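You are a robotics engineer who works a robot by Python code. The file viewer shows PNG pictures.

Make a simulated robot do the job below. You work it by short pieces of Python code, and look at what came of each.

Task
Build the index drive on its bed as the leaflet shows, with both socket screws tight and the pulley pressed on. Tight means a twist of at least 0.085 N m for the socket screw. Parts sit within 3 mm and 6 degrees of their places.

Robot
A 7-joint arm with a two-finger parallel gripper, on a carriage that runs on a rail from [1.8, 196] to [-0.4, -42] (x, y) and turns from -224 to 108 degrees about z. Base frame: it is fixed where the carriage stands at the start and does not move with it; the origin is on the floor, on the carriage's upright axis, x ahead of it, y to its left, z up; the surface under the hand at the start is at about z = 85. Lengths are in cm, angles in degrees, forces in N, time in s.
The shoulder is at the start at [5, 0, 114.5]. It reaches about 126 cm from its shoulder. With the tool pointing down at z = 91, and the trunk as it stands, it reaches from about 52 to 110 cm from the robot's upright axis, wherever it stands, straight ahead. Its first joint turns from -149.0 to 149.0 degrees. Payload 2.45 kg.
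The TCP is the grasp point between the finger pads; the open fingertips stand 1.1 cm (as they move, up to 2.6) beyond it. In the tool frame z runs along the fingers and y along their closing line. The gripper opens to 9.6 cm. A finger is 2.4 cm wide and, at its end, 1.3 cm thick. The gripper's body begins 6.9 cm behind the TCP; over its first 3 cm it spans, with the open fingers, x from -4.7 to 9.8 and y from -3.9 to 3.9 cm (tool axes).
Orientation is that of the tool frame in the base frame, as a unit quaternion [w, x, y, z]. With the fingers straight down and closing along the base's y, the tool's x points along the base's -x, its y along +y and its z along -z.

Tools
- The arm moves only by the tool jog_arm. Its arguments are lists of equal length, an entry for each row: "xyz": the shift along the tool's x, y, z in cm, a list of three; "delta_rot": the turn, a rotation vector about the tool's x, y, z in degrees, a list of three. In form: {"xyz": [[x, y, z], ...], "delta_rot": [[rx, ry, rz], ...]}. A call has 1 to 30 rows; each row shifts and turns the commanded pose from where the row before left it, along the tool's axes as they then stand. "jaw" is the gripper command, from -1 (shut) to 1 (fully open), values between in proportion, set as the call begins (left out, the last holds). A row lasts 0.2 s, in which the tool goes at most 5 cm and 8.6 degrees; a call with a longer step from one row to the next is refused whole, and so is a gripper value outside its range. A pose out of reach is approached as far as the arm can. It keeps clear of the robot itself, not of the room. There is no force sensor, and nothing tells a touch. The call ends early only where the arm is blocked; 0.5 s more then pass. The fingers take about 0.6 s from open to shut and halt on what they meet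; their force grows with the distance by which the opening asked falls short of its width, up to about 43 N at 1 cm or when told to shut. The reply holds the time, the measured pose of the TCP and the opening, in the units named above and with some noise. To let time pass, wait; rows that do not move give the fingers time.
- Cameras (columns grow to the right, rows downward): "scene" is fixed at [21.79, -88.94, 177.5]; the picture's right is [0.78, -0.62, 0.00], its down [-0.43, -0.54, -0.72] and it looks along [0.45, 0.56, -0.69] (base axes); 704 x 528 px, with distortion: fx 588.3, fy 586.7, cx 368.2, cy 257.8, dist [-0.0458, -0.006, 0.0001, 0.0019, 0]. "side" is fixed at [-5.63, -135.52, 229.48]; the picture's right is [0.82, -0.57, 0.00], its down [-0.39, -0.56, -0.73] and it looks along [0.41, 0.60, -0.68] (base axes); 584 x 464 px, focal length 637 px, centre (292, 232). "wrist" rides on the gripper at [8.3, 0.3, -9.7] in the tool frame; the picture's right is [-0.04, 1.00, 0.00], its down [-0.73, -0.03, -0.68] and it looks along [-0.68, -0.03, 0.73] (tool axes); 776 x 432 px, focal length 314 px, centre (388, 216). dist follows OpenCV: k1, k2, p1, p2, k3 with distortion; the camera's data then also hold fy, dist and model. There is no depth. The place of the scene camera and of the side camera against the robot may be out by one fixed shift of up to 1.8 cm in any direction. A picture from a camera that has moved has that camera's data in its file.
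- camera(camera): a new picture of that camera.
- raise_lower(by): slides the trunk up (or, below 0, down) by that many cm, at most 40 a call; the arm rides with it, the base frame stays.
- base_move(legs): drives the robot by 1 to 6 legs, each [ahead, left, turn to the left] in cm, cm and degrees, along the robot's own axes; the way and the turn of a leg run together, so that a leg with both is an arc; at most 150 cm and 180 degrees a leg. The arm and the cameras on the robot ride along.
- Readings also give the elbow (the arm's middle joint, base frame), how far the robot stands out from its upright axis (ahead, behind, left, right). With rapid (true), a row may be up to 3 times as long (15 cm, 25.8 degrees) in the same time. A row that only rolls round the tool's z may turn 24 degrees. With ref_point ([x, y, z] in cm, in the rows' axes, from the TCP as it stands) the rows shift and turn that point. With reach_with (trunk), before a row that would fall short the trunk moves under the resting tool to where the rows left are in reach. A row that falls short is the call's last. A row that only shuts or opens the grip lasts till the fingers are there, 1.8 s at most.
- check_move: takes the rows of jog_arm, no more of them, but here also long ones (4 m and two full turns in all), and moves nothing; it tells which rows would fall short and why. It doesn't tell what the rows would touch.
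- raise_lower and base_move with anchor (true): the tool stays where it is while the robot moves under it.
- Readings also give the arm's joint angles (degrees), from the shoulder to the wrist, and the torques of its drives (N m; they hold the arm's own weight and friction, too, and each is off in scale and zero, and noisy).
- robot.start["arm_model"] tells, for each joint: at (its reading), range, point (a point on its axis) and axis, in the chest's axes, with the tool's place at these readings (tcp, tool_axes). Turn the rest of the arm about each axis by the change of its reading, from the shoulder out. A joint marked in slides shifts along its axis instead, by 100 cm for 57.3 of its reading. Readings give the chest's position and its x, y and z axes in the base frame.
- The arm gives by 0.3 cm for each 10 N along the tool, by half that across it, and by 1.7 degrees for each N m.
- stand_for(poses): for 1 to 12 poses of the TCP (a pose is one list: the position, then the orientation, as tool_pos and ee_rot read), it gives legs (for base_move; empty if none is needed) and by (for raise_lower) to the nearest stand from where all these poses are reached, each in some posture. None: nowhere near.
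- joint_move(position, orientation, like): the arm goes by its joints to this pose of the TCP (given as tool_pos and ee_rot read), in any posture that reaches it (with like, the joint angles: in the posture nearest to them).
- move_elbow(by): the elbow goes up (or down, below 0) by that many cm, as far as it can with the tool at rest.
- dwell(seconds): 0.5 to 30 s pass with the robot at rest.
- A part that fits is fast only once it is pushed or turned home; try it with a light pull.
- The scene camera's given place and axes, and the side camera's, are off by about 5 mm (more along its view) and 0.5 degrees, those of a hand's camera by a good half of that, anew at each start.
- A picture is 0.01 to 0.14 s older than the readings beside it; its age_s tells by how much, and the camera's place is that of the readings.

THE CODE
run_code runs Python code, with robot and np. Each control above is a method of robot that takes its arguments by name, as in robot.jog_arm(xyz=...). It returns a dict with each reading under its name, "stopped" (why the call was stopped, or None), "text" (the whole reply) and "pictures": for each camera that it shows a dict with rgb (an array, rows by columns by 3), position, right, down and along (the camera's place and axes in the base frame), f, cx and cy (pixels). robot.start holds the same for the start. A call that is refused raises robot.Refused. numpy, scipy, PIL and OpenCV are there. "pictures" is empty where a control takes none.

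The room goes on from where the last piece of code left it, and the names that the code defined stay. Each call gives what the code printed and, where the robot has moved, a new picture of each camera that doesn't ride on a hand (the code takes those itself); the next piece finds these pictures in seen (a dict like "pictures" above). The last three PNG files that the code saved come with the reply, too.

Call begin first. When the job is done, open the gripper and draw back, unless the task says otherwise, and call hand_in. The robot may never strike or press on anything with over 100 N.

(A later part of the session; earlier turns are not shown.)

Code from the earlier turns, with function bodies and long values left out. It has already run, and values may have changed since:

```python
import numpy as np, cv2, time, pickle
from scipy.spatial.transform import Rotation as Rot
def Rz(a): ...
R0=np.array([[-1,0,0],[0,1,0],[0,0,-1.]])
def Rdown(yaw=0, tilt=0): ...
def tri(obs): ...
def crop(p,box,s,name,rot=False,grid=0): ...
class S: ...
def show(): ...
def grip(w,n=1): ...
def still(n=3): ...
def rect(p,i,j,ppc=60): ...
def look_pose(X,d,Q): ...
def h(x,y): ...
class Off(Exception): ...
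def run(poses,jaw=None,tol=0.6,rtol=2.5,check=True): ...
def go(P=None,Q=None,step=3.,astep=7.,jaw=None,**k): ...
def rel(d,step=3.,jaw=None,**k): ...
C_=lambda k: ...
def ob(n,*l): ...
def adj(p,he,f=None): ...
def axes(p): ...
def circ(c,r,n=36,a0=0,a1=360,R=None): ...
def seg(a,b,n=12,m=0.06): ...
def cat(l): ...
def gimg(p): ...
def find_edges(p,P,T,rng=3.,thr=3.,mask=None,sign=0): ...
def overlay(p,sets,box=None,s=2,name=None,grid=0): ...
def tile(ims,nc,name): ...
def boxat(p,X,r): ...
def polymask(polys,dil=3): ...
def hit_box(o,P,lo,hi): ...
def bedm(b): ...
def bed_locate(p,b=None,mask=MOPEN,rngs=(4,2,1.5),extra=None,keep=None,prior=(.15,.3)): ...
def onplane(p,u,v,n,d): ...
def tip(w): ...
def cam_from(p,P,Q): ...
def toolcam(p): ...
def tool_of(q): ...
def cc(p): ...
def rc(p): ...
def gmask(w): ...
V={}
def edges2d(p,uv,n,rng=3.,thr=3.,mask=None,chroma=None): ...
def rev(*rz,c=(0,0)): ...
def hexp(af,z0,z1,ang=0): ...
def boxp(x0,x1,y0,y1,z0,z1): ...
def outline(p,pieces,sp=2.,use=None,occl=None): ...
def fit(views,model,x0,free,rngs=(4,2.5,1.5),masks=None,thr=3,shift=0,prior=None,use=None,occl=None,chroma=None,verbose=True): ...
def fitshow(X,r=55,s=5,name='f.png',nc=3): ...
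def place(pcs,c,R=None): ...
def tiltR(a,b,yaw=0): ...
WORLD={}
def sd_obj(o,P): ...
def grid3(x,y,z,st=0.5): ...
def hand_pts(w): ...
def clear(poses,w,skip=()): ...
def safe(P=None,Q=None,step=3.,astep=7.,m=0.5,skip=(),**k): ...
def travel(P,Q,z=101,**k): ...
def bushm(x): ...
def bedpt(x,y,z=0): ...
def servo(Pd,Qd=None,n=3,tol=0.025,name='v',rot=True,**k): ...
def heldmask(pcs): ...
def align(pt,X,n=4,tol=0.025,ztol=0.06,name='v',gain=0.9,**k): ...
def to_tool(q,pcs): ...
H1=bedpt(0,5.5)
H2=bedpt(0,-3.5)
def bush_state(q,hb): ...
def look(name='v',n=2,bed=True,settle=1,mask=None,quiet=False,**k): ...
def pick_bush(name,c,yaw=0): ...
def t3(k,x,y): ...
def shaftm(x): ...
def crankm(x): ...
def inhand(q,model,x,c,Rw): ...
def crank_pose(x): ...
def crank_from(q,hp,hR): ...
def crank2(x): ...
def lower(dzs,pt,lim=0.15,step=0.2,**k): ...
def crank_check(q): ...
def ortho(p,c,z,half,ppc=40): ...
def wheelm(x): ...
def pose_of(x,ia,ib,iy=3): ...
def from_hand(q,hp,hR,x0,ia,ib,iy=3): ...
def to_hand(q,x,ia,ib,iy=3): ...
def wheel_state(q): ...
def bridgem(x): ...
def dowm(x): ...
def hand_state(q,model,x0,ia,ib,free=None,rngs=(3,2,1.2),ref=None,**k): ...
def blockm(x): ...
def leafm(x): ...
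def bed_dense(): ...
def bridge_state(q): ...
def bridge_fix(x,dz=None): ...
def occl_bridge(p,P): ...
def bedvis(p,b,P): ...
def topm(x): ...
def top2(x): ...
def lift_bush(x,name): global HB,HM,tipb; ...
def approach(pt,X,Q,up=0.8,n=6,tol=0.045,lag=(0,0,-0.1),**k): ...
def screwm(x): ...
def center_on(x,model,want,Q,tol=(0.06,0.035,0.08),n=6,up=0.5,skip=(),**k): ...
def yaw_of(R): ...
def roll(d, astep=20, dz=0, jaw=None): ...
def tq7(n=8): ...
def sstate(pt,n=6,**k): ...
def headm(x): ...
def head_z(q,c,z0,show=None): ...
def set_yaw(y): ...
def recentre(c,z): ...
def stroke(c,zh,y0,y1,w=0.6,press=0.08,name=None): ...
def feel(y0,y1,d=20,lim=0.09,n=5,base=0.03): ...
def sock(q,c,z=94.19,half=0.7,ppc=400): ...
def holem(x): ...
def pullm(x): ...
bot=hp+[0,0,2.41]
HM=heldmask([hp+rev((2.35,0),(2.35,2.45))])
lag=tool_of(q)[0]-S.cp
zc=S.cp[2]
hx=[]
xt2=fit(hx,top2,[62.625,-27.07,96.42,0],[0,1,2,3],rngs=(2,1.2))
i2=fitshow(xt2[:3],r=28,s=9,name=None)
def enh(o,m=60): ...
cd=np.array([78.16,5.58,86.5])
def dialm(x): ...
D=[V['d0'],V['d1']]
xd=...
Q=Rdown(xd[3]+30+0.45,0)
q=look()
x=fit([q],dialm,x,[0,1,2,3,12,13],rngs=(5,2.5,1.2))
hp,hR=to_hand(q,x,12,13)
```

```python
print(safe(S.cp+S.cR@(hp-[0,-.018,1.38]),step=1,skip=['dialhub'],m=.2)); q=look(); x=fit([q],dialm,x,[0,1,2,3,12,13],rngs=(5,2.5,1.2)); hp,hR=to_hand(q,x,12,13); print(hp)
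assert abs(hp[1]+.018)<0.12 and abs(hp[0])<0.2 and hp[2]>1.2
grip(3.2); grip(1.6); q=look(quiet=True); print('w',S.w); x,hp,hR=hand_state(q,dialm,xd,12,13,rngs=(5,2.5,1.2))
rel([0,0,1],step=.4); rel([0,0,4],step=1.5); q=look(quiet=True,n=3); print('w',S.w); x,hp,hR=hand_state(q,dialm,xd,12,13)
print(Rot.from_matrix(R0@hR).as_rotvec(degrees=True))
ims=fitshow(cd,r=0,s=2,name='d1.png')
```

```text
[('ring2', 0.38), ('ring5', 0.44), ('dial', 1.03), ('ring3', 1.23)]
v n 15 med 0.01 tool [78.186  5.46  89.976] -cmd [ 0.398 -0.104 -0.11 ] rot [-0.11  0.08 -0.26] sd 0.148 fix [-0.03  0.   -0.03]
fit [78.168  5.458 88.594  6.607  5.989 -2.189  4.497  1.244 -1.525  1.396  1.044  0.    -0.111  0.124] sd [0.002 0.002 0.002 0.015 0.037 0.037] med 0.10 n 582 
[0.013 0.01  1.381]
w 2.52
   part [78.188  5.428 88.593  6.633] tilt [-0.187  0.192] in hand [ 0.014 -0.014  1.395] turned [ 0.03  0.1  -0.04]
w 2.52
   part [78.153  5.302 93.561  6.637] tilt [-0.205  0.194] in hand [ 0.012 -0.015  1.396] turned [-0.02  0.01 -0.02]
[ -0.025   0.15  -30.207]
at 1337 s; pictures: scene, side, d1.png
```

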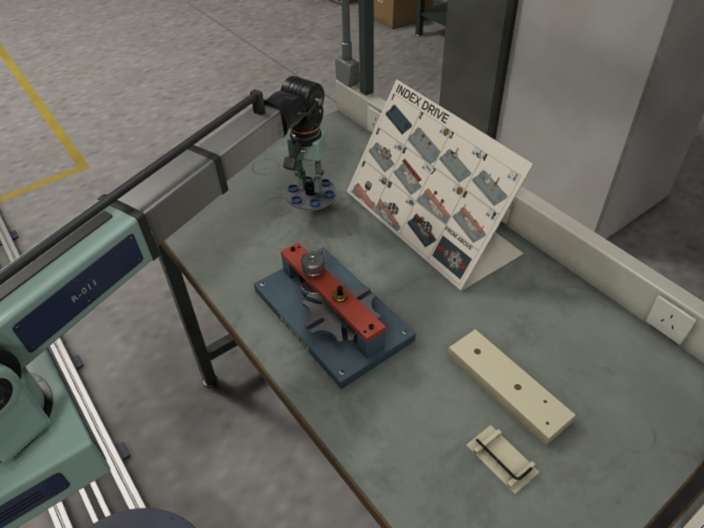

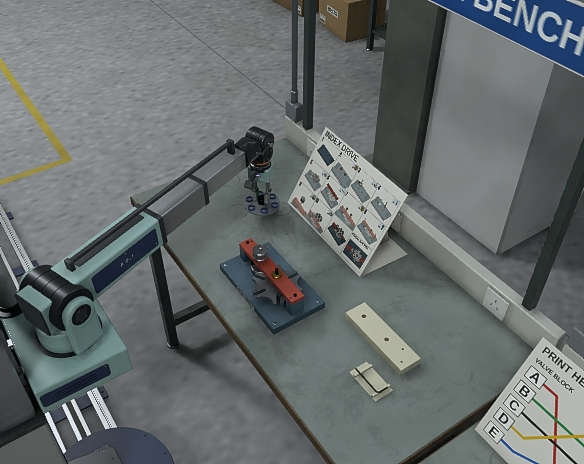

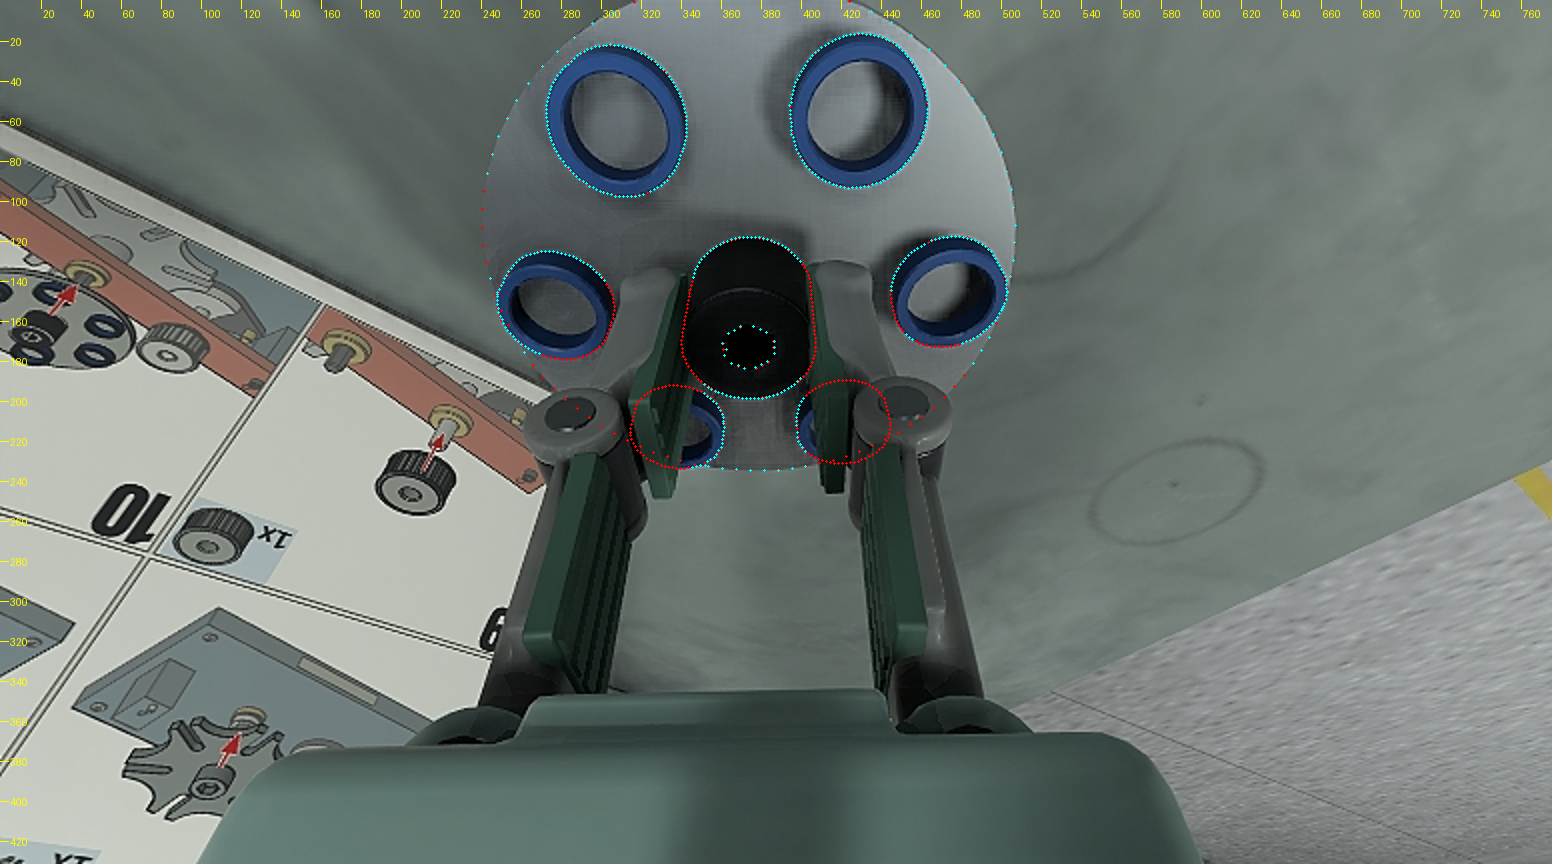

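```python
for k in list(WORLD):
    if k.startswith('ring') or k.startswith('dial'): WORLD.pop(k)
bot=hp+hR@[0,0,-3.6]; HM=heldmask([hp+rev((6.1,1.4),(6.1,2.9))])
T2=np.array([62.628,-27.085,96.42]); Q=Rdown(0.25,0)
safe([S.cp[0]-3,S.cp[1],105],step=2.5); safe([T2[0],T2[1],105],Q,step=3); safe(T2+[0,0,1.6]-Q@bot,Q,step=1.5)
q=look(mask=HM); lag=tool_of(q)[0]-S.cp; x,a,b=hand_state(q,dialm,xd,12,13)
q=approach(bot,T2+[0,0,.35],Q,mask=HM,tol=0.03,lag=lag,n=8); lag=tool_of(q)[0]-S.cp; x,a,b=hand_state(q,dialm,xd,12,13)
overlay(q,[(q['E'],'yellow')],name='d2.png')
```

```text
Traceback (most recent call last):
  File "code94", line 6, in <module>
    safe([S.cp[0]-3,S.cp[1],105],step=2.5); safe([T2[0],T2[1],105],Q,step=3); safe(T2+[0,0,1.6]-Q@bot,Q,step=1.5)
    ~~~~^^^^^^^^^^^^^^^^^^^^^^^^^^^^^^^^^^
Off: off by 0.66 cm 0.3 deg: time: 1338.4
tool_pos: [75.35, 5.34, 104.74]
ee_rot: [-0.001, -0.316, 0.949, -0.001]
grip_width: 2.52
joint angles: [-20.0, 99.1, 8.5, 8.5, -0.1, -99.1, -16.9]
joint torques: [-0.65, 28.75, 5.61, 5.03, -0.18, 0.24, 0.05]
elbow: [65.83, 1.9, 124.96]
joints allow a turn about the tool's z of: [190.0, -150.0]
trunk travel left (down, up): [-65.0, 6.0]
robot x, y, heading: [0.08, -19.98, -0.2]
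stands out: [80.1, 26.7, 237.2, 43.0]
chest position: [-0.11, -20.03, 114.44]
chest axes: [[1.0, -0.0001, -
at 1338 s; pictures: scene, side
```

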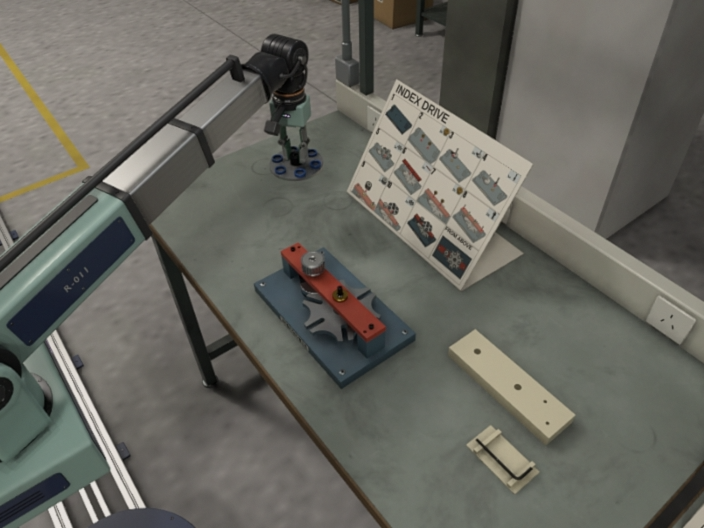

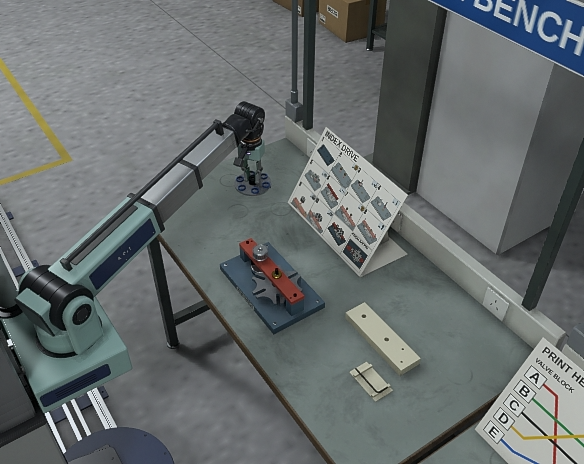

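```python
still(2); q=look(bed=False); P,Qm=tool_of(q); print(P-S.cp,Rot.from_matrix(Qm@S.cR.T).as_rotvec(degrees=True))
S.cp=P+[0,0,0.08]; S.cR=Rz(-0.4)@S.cR
Q=Rdown(-0.15,0)
safe([T2[0],T2[1],105],Q,step=3); safe(T2+[0,0,1.6]-Q@bot,Q,step=1.5)
q=look(mask=HM); lag=tool_of(q)[0]-S.cp; x,a,b=hand_state(q,dialm,xd,12,13)
q=approach(bot,T2+[0,0,.35],Q,mask=HM,tol=0.03,lag=lag,n=8); lag=tool_of(q)[0]-S.cp; x,a,b=hand_state(q,dialm,xd,12,13)
overlay(q,[(q['E'],'yellow')],name='d2.png')
```

```text
[ 0.415 -0.123 -0.2  ] [-0.161  0.099 -0.259]
v n 308 med 0.14 tool [ 62.584 -27.066 102.929] -cmd [-0.065  0.006 -0.087] rot [-0.04  0.16 -0.11] sd 0.006 fix [-0.02  0.06 -0.01]
   part [ 62.567 -27.08  101.534 -30.458] tilt [-0.056  0.267] in hand [ 0.014 -0.013  1.394] turned [ 0.03 -0.04 -0.01]
   miss [ 0.005  0.015 -0.005] n 311 sd 0.007 rot [-0.05  0.17 -0.11]
   part [ 62.642 -27.097 100.377 -30.453] tilt [-0.06   0.275] in hand [ 0.014 -0.013  1.394] turned [ 0.03 -0.04 -0.01]
at 1347 s; pictures: scene, side, d2.png
```

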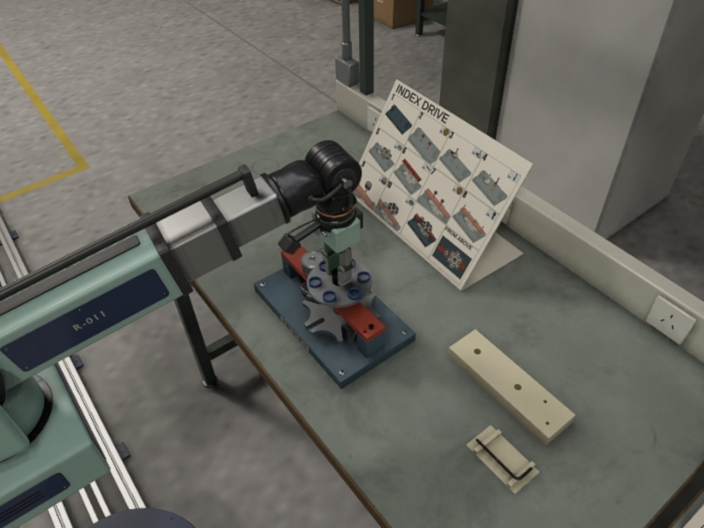

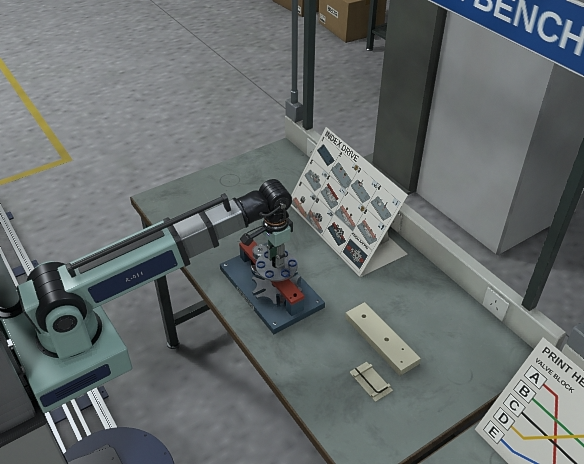

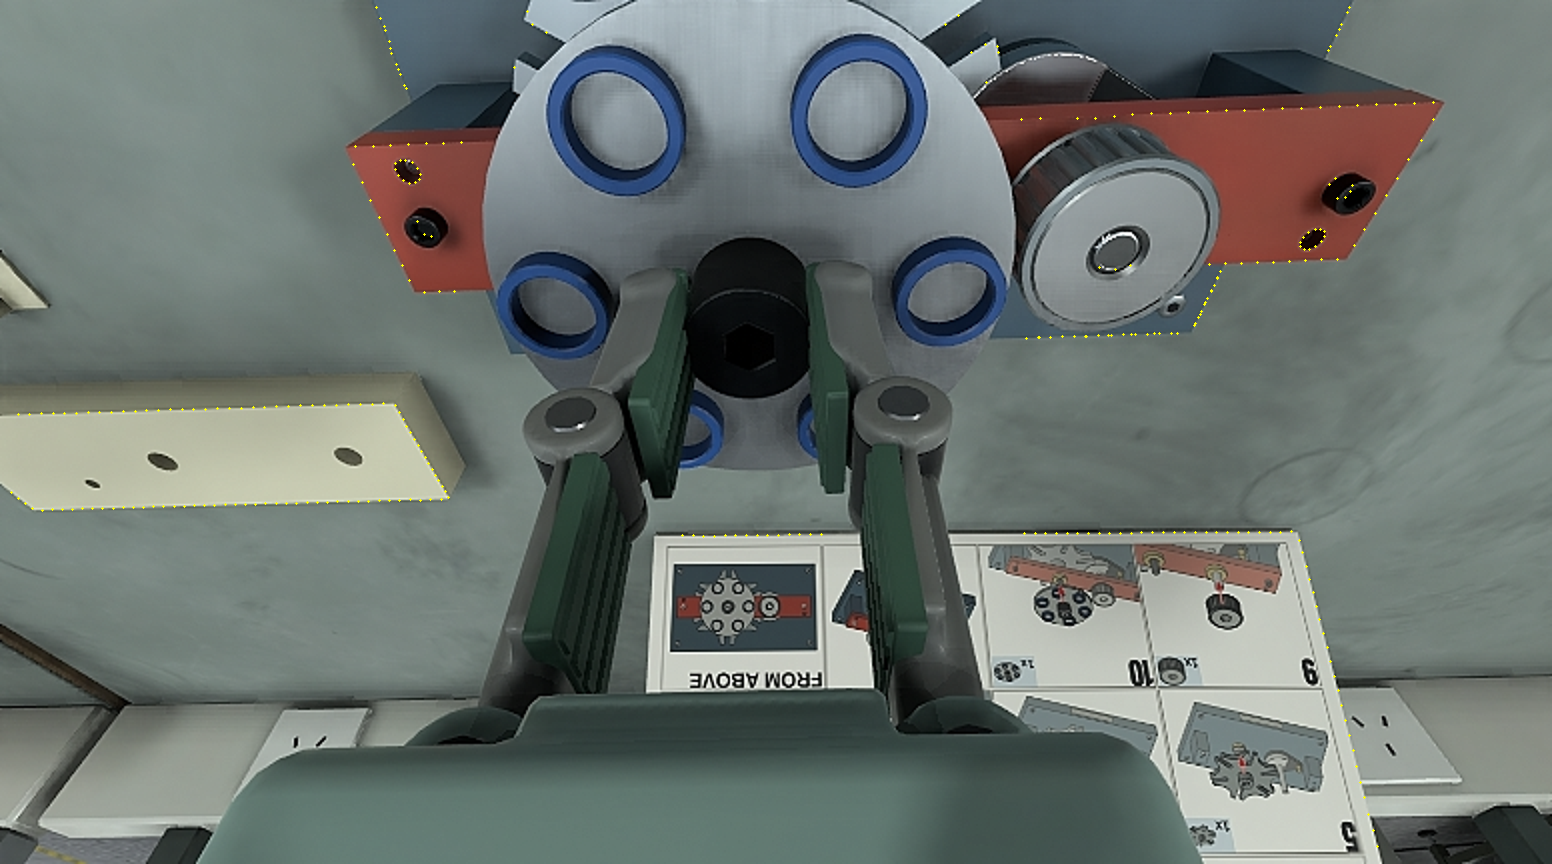

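```python
q=lower([.35,.2,.2,.3,.3,.3,.3,.25,.2,.2,.2,.2],bot,mask=HM,lim=lag[2]+0.22,step=.15); x,a,b=hand_state(q,dialm,xd,12,13)
overlay(q,[(q['E'],'yellow')],name='d2.png')
```

```text
pt [ 62.645 -27.108  96.404] lag [-0.033 -0.013 -0.104] rot [-0.05  0.17 -0.11] n 314 tq [-1.8 22.1  4.8  3.9 -0.3  0.4]
pt [ 62.616 -27.075  96.18 ] lag [-0.065  0.019 -0.128] rot [-0.03  0.14 -0.11] n 316 tq [-1.3 21.9  5.2  4.2 -0.2  0.4]
pt [ 62.628 -27.079  95.98 ] lag [-0.052  0.014 -0.128] rot [-0.03  0.16 -0.1 ] n 307 tq [-1.4 22.3  4.9  3.6 -0.2  0.2]
pt [ 62.639 -27.076  95.717] lag [-0.041  0.018 -0.091] rot [-0.04  0.16 -0.1 ] n 311 tq [-1.7 21.9  5.1  3.4 -0.2  0.4]
pt [ 62.644 -27.075  95.458] lag [-0.033  0.017 -0.05 ] rot [-0.02  0.19 -0.1 ] n 313 tq [-1.2 22.2  4.8  3.6 -0.2  0.4]
pt [ 62.65  -27.07   95.108] lag [-0.027  0.022 -0.1  ] rot [-0.02  0.18 -0.1 ] n 311 tq [-1.6 21.6  4.7  3.5 -0.2  0.5]
pt [ 62.659 -27.064  94.764] lag [-0.019  0.027 -0.144] rot [-0.01  0.17 -0.11] n 316 tq [-1.4 22.4  4.2  3.2 -0.2  0.4]
pt [ 62.657 -27.058  94.581] lag [-0.022  0.034 -0.077] rot [-0.02  0.17 -0.11] n 323 tq [-1.5 22.2  4.   3.4 -0.2  0.5]
pt [ 62.637 -27.086  94.427] lag [-0.049  0.008 -0.031] rot [-0.03  0.09 -0.11] n 317 tq [-1.6 20.8  3.   2.  -0.3  0.4]
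pt [ 62.636 -27.085  94.427] lag [-0.053  0.01   0.169] rot [-0.06  0.06 -0.11] n 320 tq [-1.4 18.   3.1  1.  -0.3  0.2]
   part [ 62.647 -27.082  98.028 -30.415] tilt [-0.05   0.146] in hand [ 0.014 -0.014  1.395] turned [ 0.01 -0.06 -0.05]
at 1359 s; pictures: scene, side, d2.png
```

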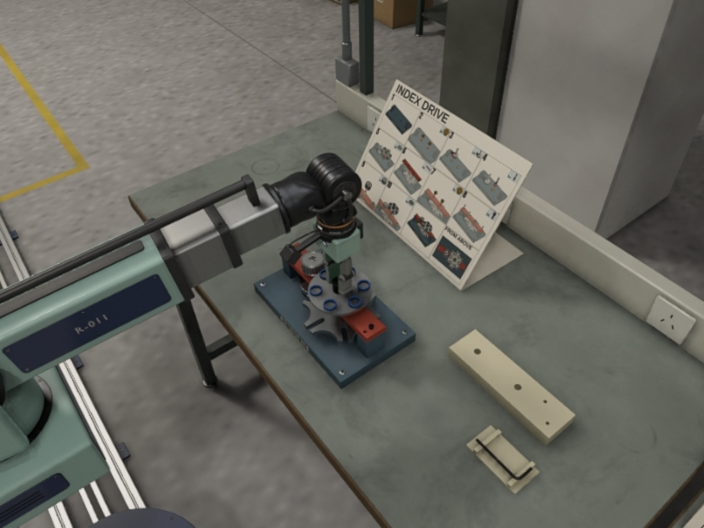

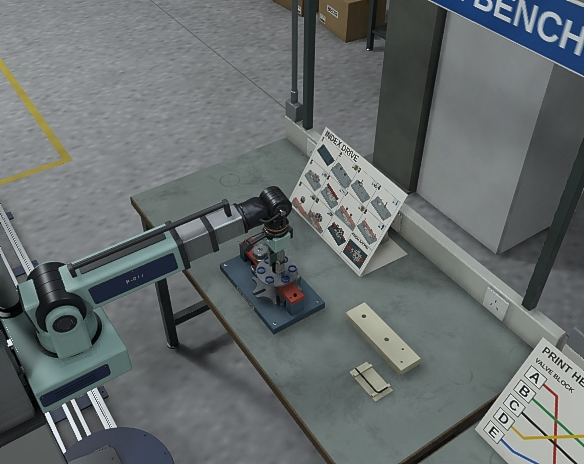

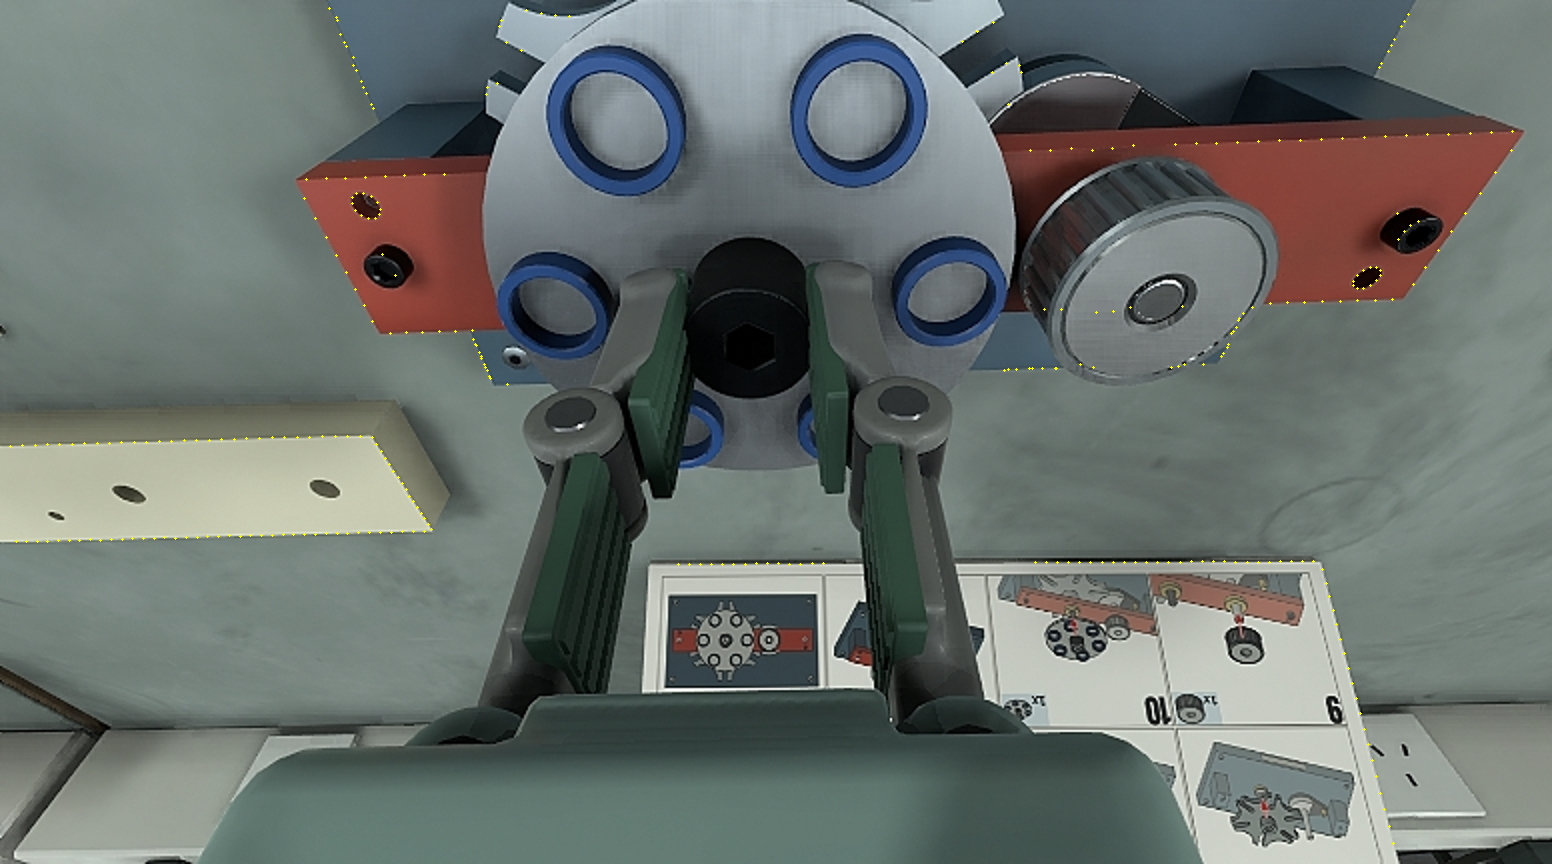

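```python
q=lower([.3],bot,mask=HM,lim=9,step=.15); rel([0,0,.5],step=.25); grip(3.9); rel([0,0,1],step=.5); rel([0,0,4],step=2); grip(9.6)
WORLD['dial']=('cyl',H2[:2],6,95,96.6); WORLD['dialhub']=('cyl',H2[:2],1.42,95,98.1)
print(travel([60,-22,106],Rdown(0,5),z=106,m=1.5)); f0=look('f0',n=4)
print(travel([55.5,-19.5,98.5],Rdown(0,-12),z=106,m=1.)); f1=look('f1',n=4)
print(travel([73,-18,99],Rdown(-165,-15),z=106,m=1.)); f2=look('f2',n=4)
for k,v in (('e0',f0),('e1',f1),('e2',f2)): crop(v,(0,0,776,432),2,k+'.png',rot=(k!='e2') or True)
```

```text
pt [ 62.635 -27.084  94.428] lag [-0.055  0.013  0.471] rot [-0.07  0.04 -0.11] n 319 tq [-1.7 13.5  1.5 -0.1 -0.2  0.3]
[('dialhub', 6.71), ('pulley', 7.91), ('crankshaft', 8.09), ('dial', 8.21)]
f0 n 444 med 0.17 tool [ 59.939 -22.025 105.983] -cmd [-0.061 -0.025 -0.017] rot [ 0.08 -0.33  0.24] sd 0.008 fix [-0.06 -0.03  0.03]
Traceback (most recent call last):
  File "code97", line 5, in <module>
    print(travel([55.5,-19.5,98.5],Rdown(0,-12),z=106,m=1.)); f1=look('f1',n=4)
          ~~~~~~^^^^^^^^^^^^^^^^^^^^^^^^^^^^^^^^^^^^^^^^^^^
Off: would fall short: row 3 (row 3: joint 3, 4 at its end (1 is at the shoulder); short by 0.9 cm and 0.0 degrees; the last pose is in reach with the trunk moved by -5.0 cm; with reach_with the robot looks for a place from which the rows are in reach)
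at 1367 s; pictures: scene, side
```

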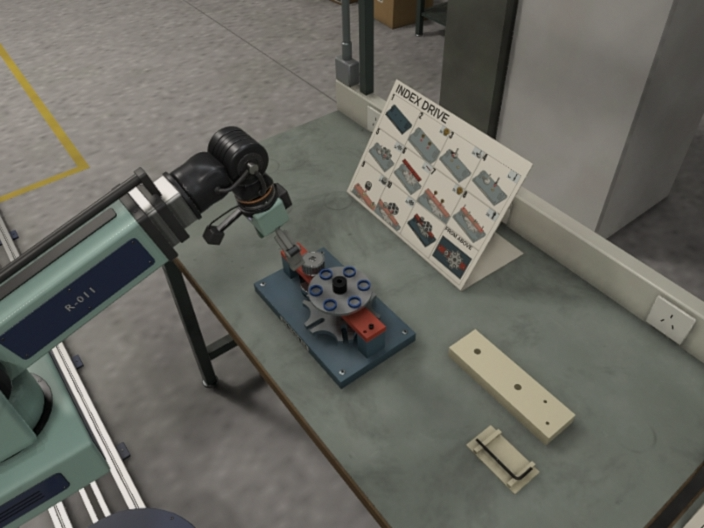

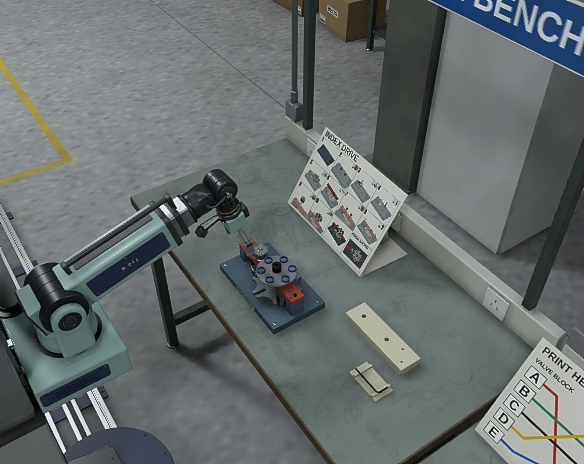

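```python
print(safe([53.5,-20,104],Rdown(0,0),m=1.5)); print(safe([53.5,-20,96],Rdown(0,0),m=1.)); f1=look('f1',n=4)
safe([53.5,-20,106],m=1.); safe([66,-20,106],Rdown(-80,0),m=1.5,astep=8)
print(travel([75,-19,98],Rdown(-160,-15),z=106,m=1.)); f2=look('f2',n=4)
for k,v in (('e0',f0),('e1',f1),('e2',f2)): crop(v,(0,0,776,432),2,k+'.png',rot=True)
```

```text
[('dial', 6.61), ('dialhub', 8.07), ('pulley', 8.61), ('leaflet', 9.0)]
[('dial', 1.97), ('wheel', 4.81), ('crank', 5.56), ('bridge', 5.75)]
f1 n 361 med 0.16 tool [ 53.492 -19.934  95.849] -cmd [-0.008  0.066 -0.151] rot [0.02 0.13 0.1 ] sd 0.007 fix [-0.04  0.06 -0.05]
[('dial', 7.07), ('pulley', 7.46), ('bridge', 7.49), ('postL', 7.88)]
f2 n 334 med 0.08 tool [ 74.818 -19.162  97.974] -cmd [-0.182 -0.162 -0.026] rot [ 0.25 -0.05 -0.13] sd 0.013 fix [-0.07 -0.01  0.16]
at 1378 s; pictures: scene, side, e0.png, e1.png, e2.png
```

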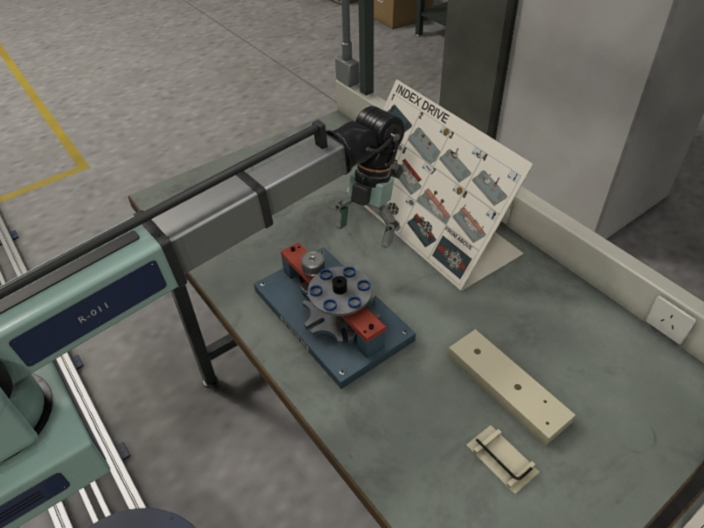

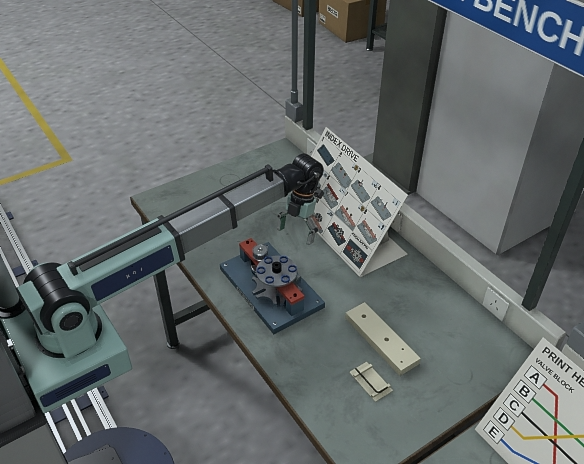

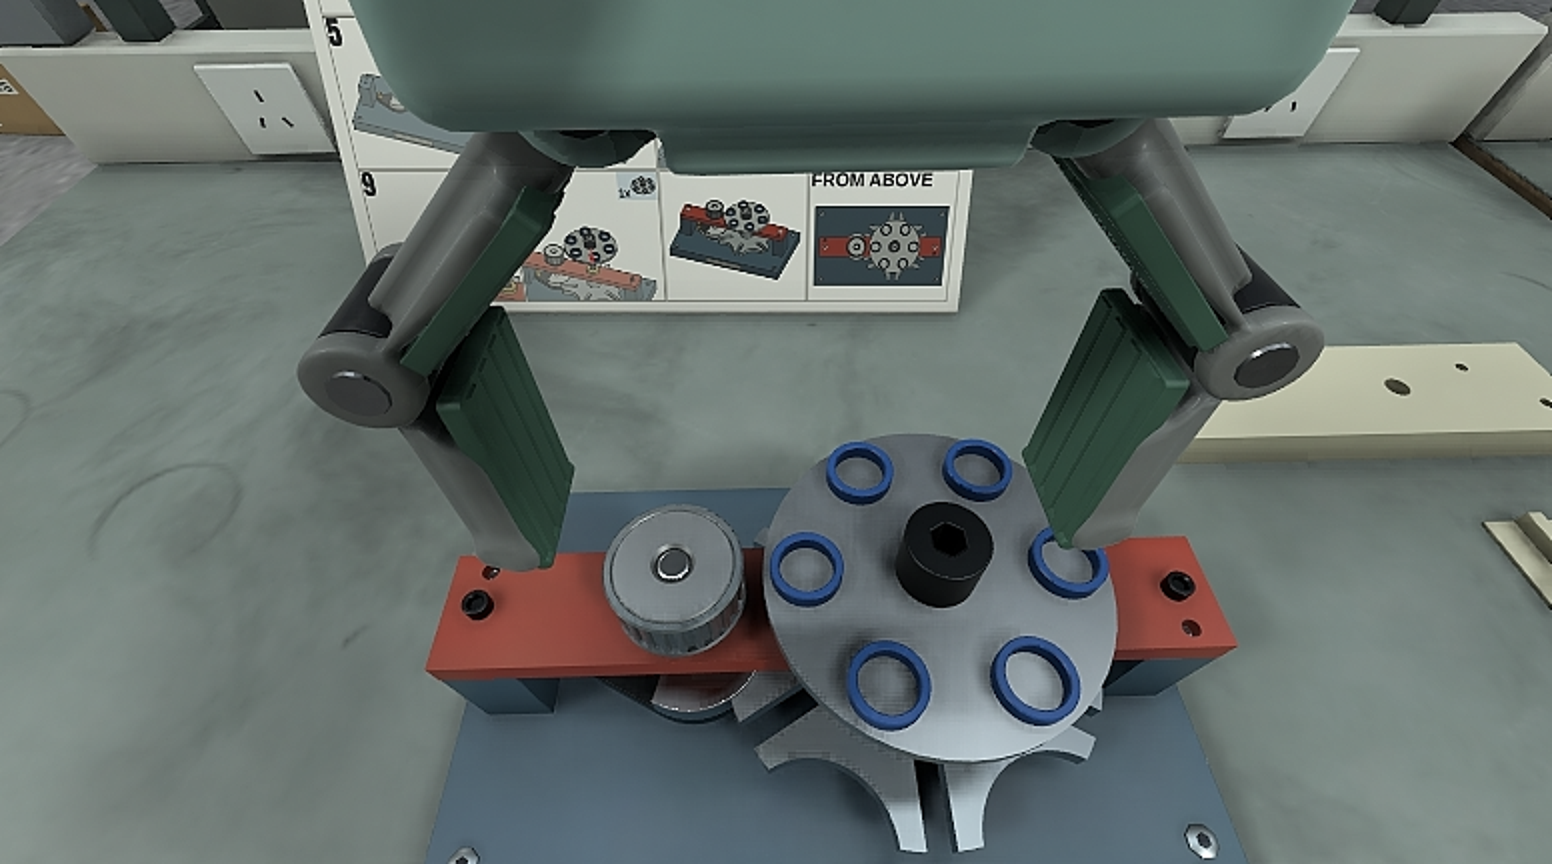

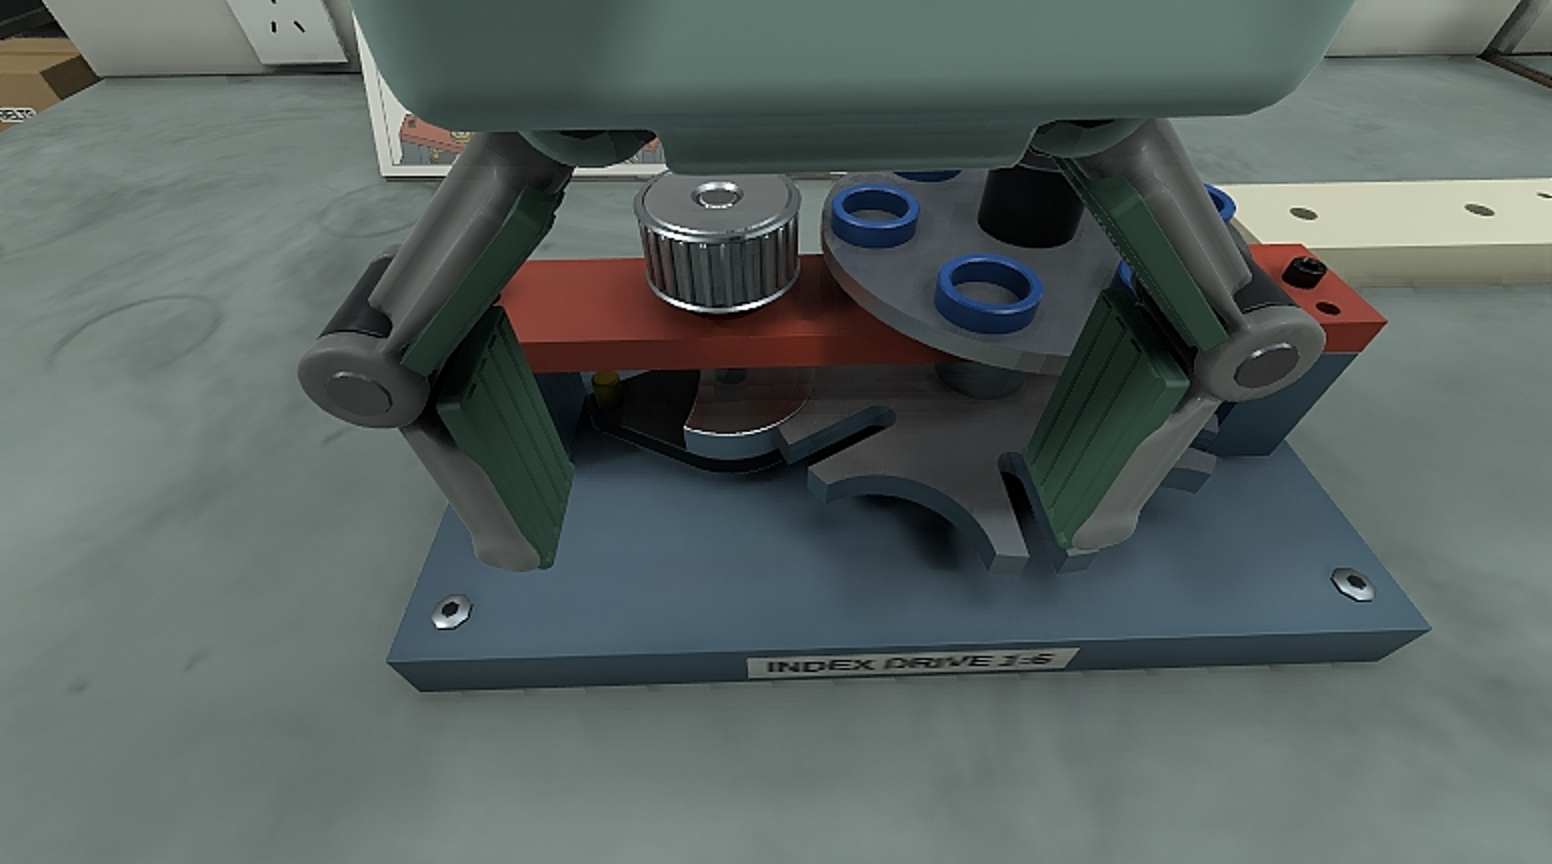

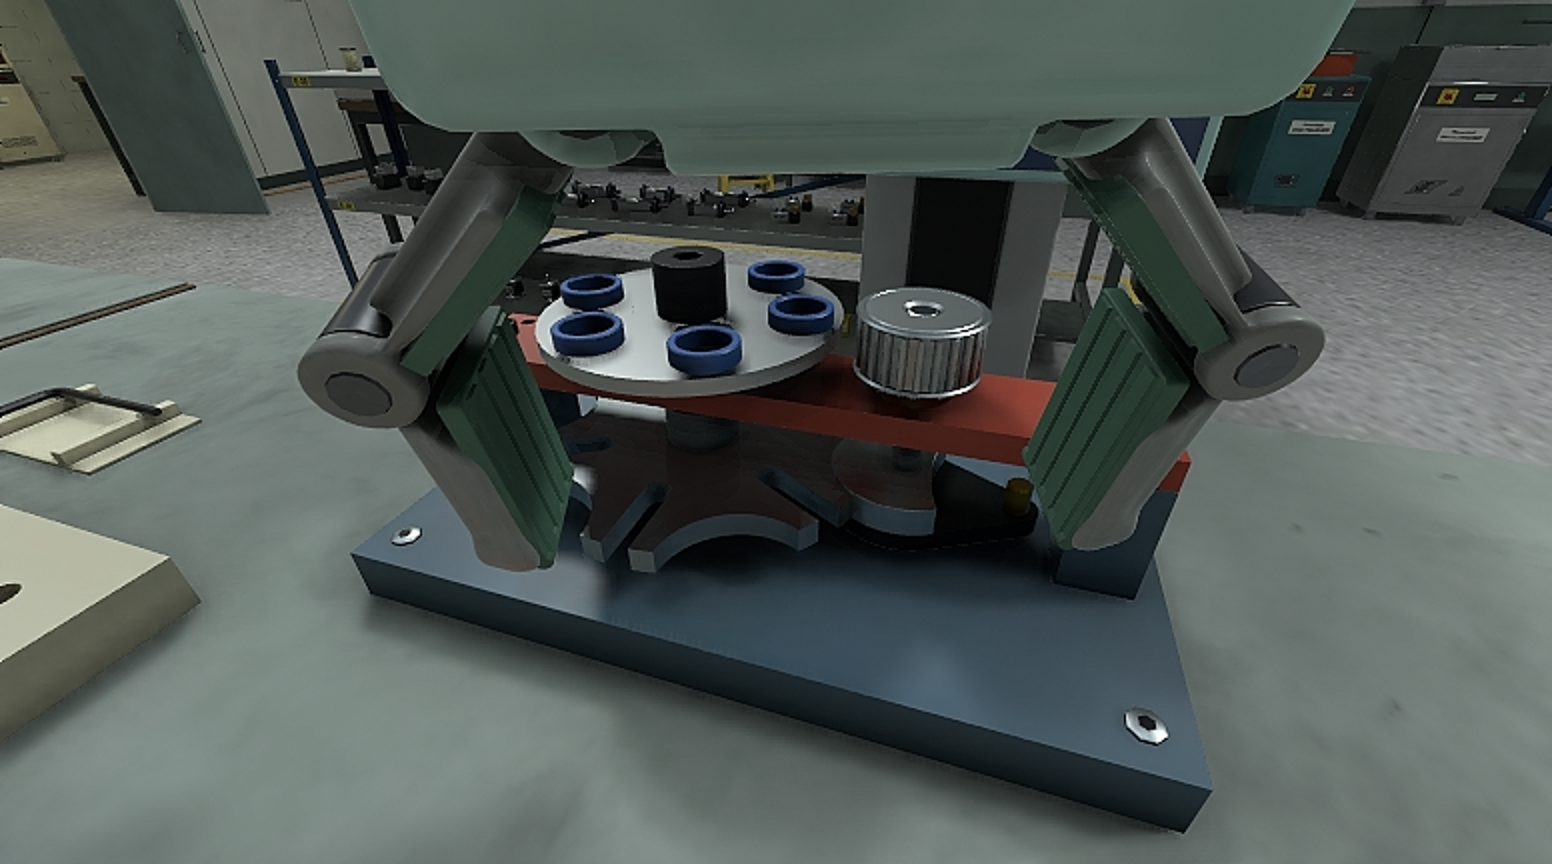

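```python
show()
safe([75,-19,108])
show()
safe([68,-10,112],Rdown(-80,0),astep=8)
show()
```

```text
t 1378.4 p [ 75.01 -19.25  97.8 ] cmd [ 75. -19.  98.] err [ 0.01 -0.25 -0.2 ] rerr [ 0.201 -0.152 -0.163] w 9.62 
   q [  -2.1   93.3    8.5    8.5   -4.5 -107.5  161.3] tq [-1.53 26.79  1.27  0.54 -0.38  0.04  0.01] stop None
t 1379.8 p [ 74.91 -19.04 107.88] cmd [ 75. -19. 108.] err [-0.09 -0.04 -0.12] rerr [ 0.201 -0.152 -0.163] w 9.62 
   q [  -2.2  100.8    8.8    8.8   -4.8 -114.9  160.7] tq [-1.07 27.27  7.01  5.48 -0.36 -0.01  0.01] stop None
t 1382.6 p [ 68.02 -10.04 111.9 ] cmd [ 68. -10. 112.] err [ 0.02 -0.04 -0.1 ] rerr [ 0.19  -0.309  0.139] w 9.62 
   q [  -8.9  106.6    5.9    5.9    0.1 -106.3   88.8] tq [-1.47 22.82 10.29  7.64 -0.08  0.53 -0.02] stop None
at 1383 s; pictures: scene, side
```

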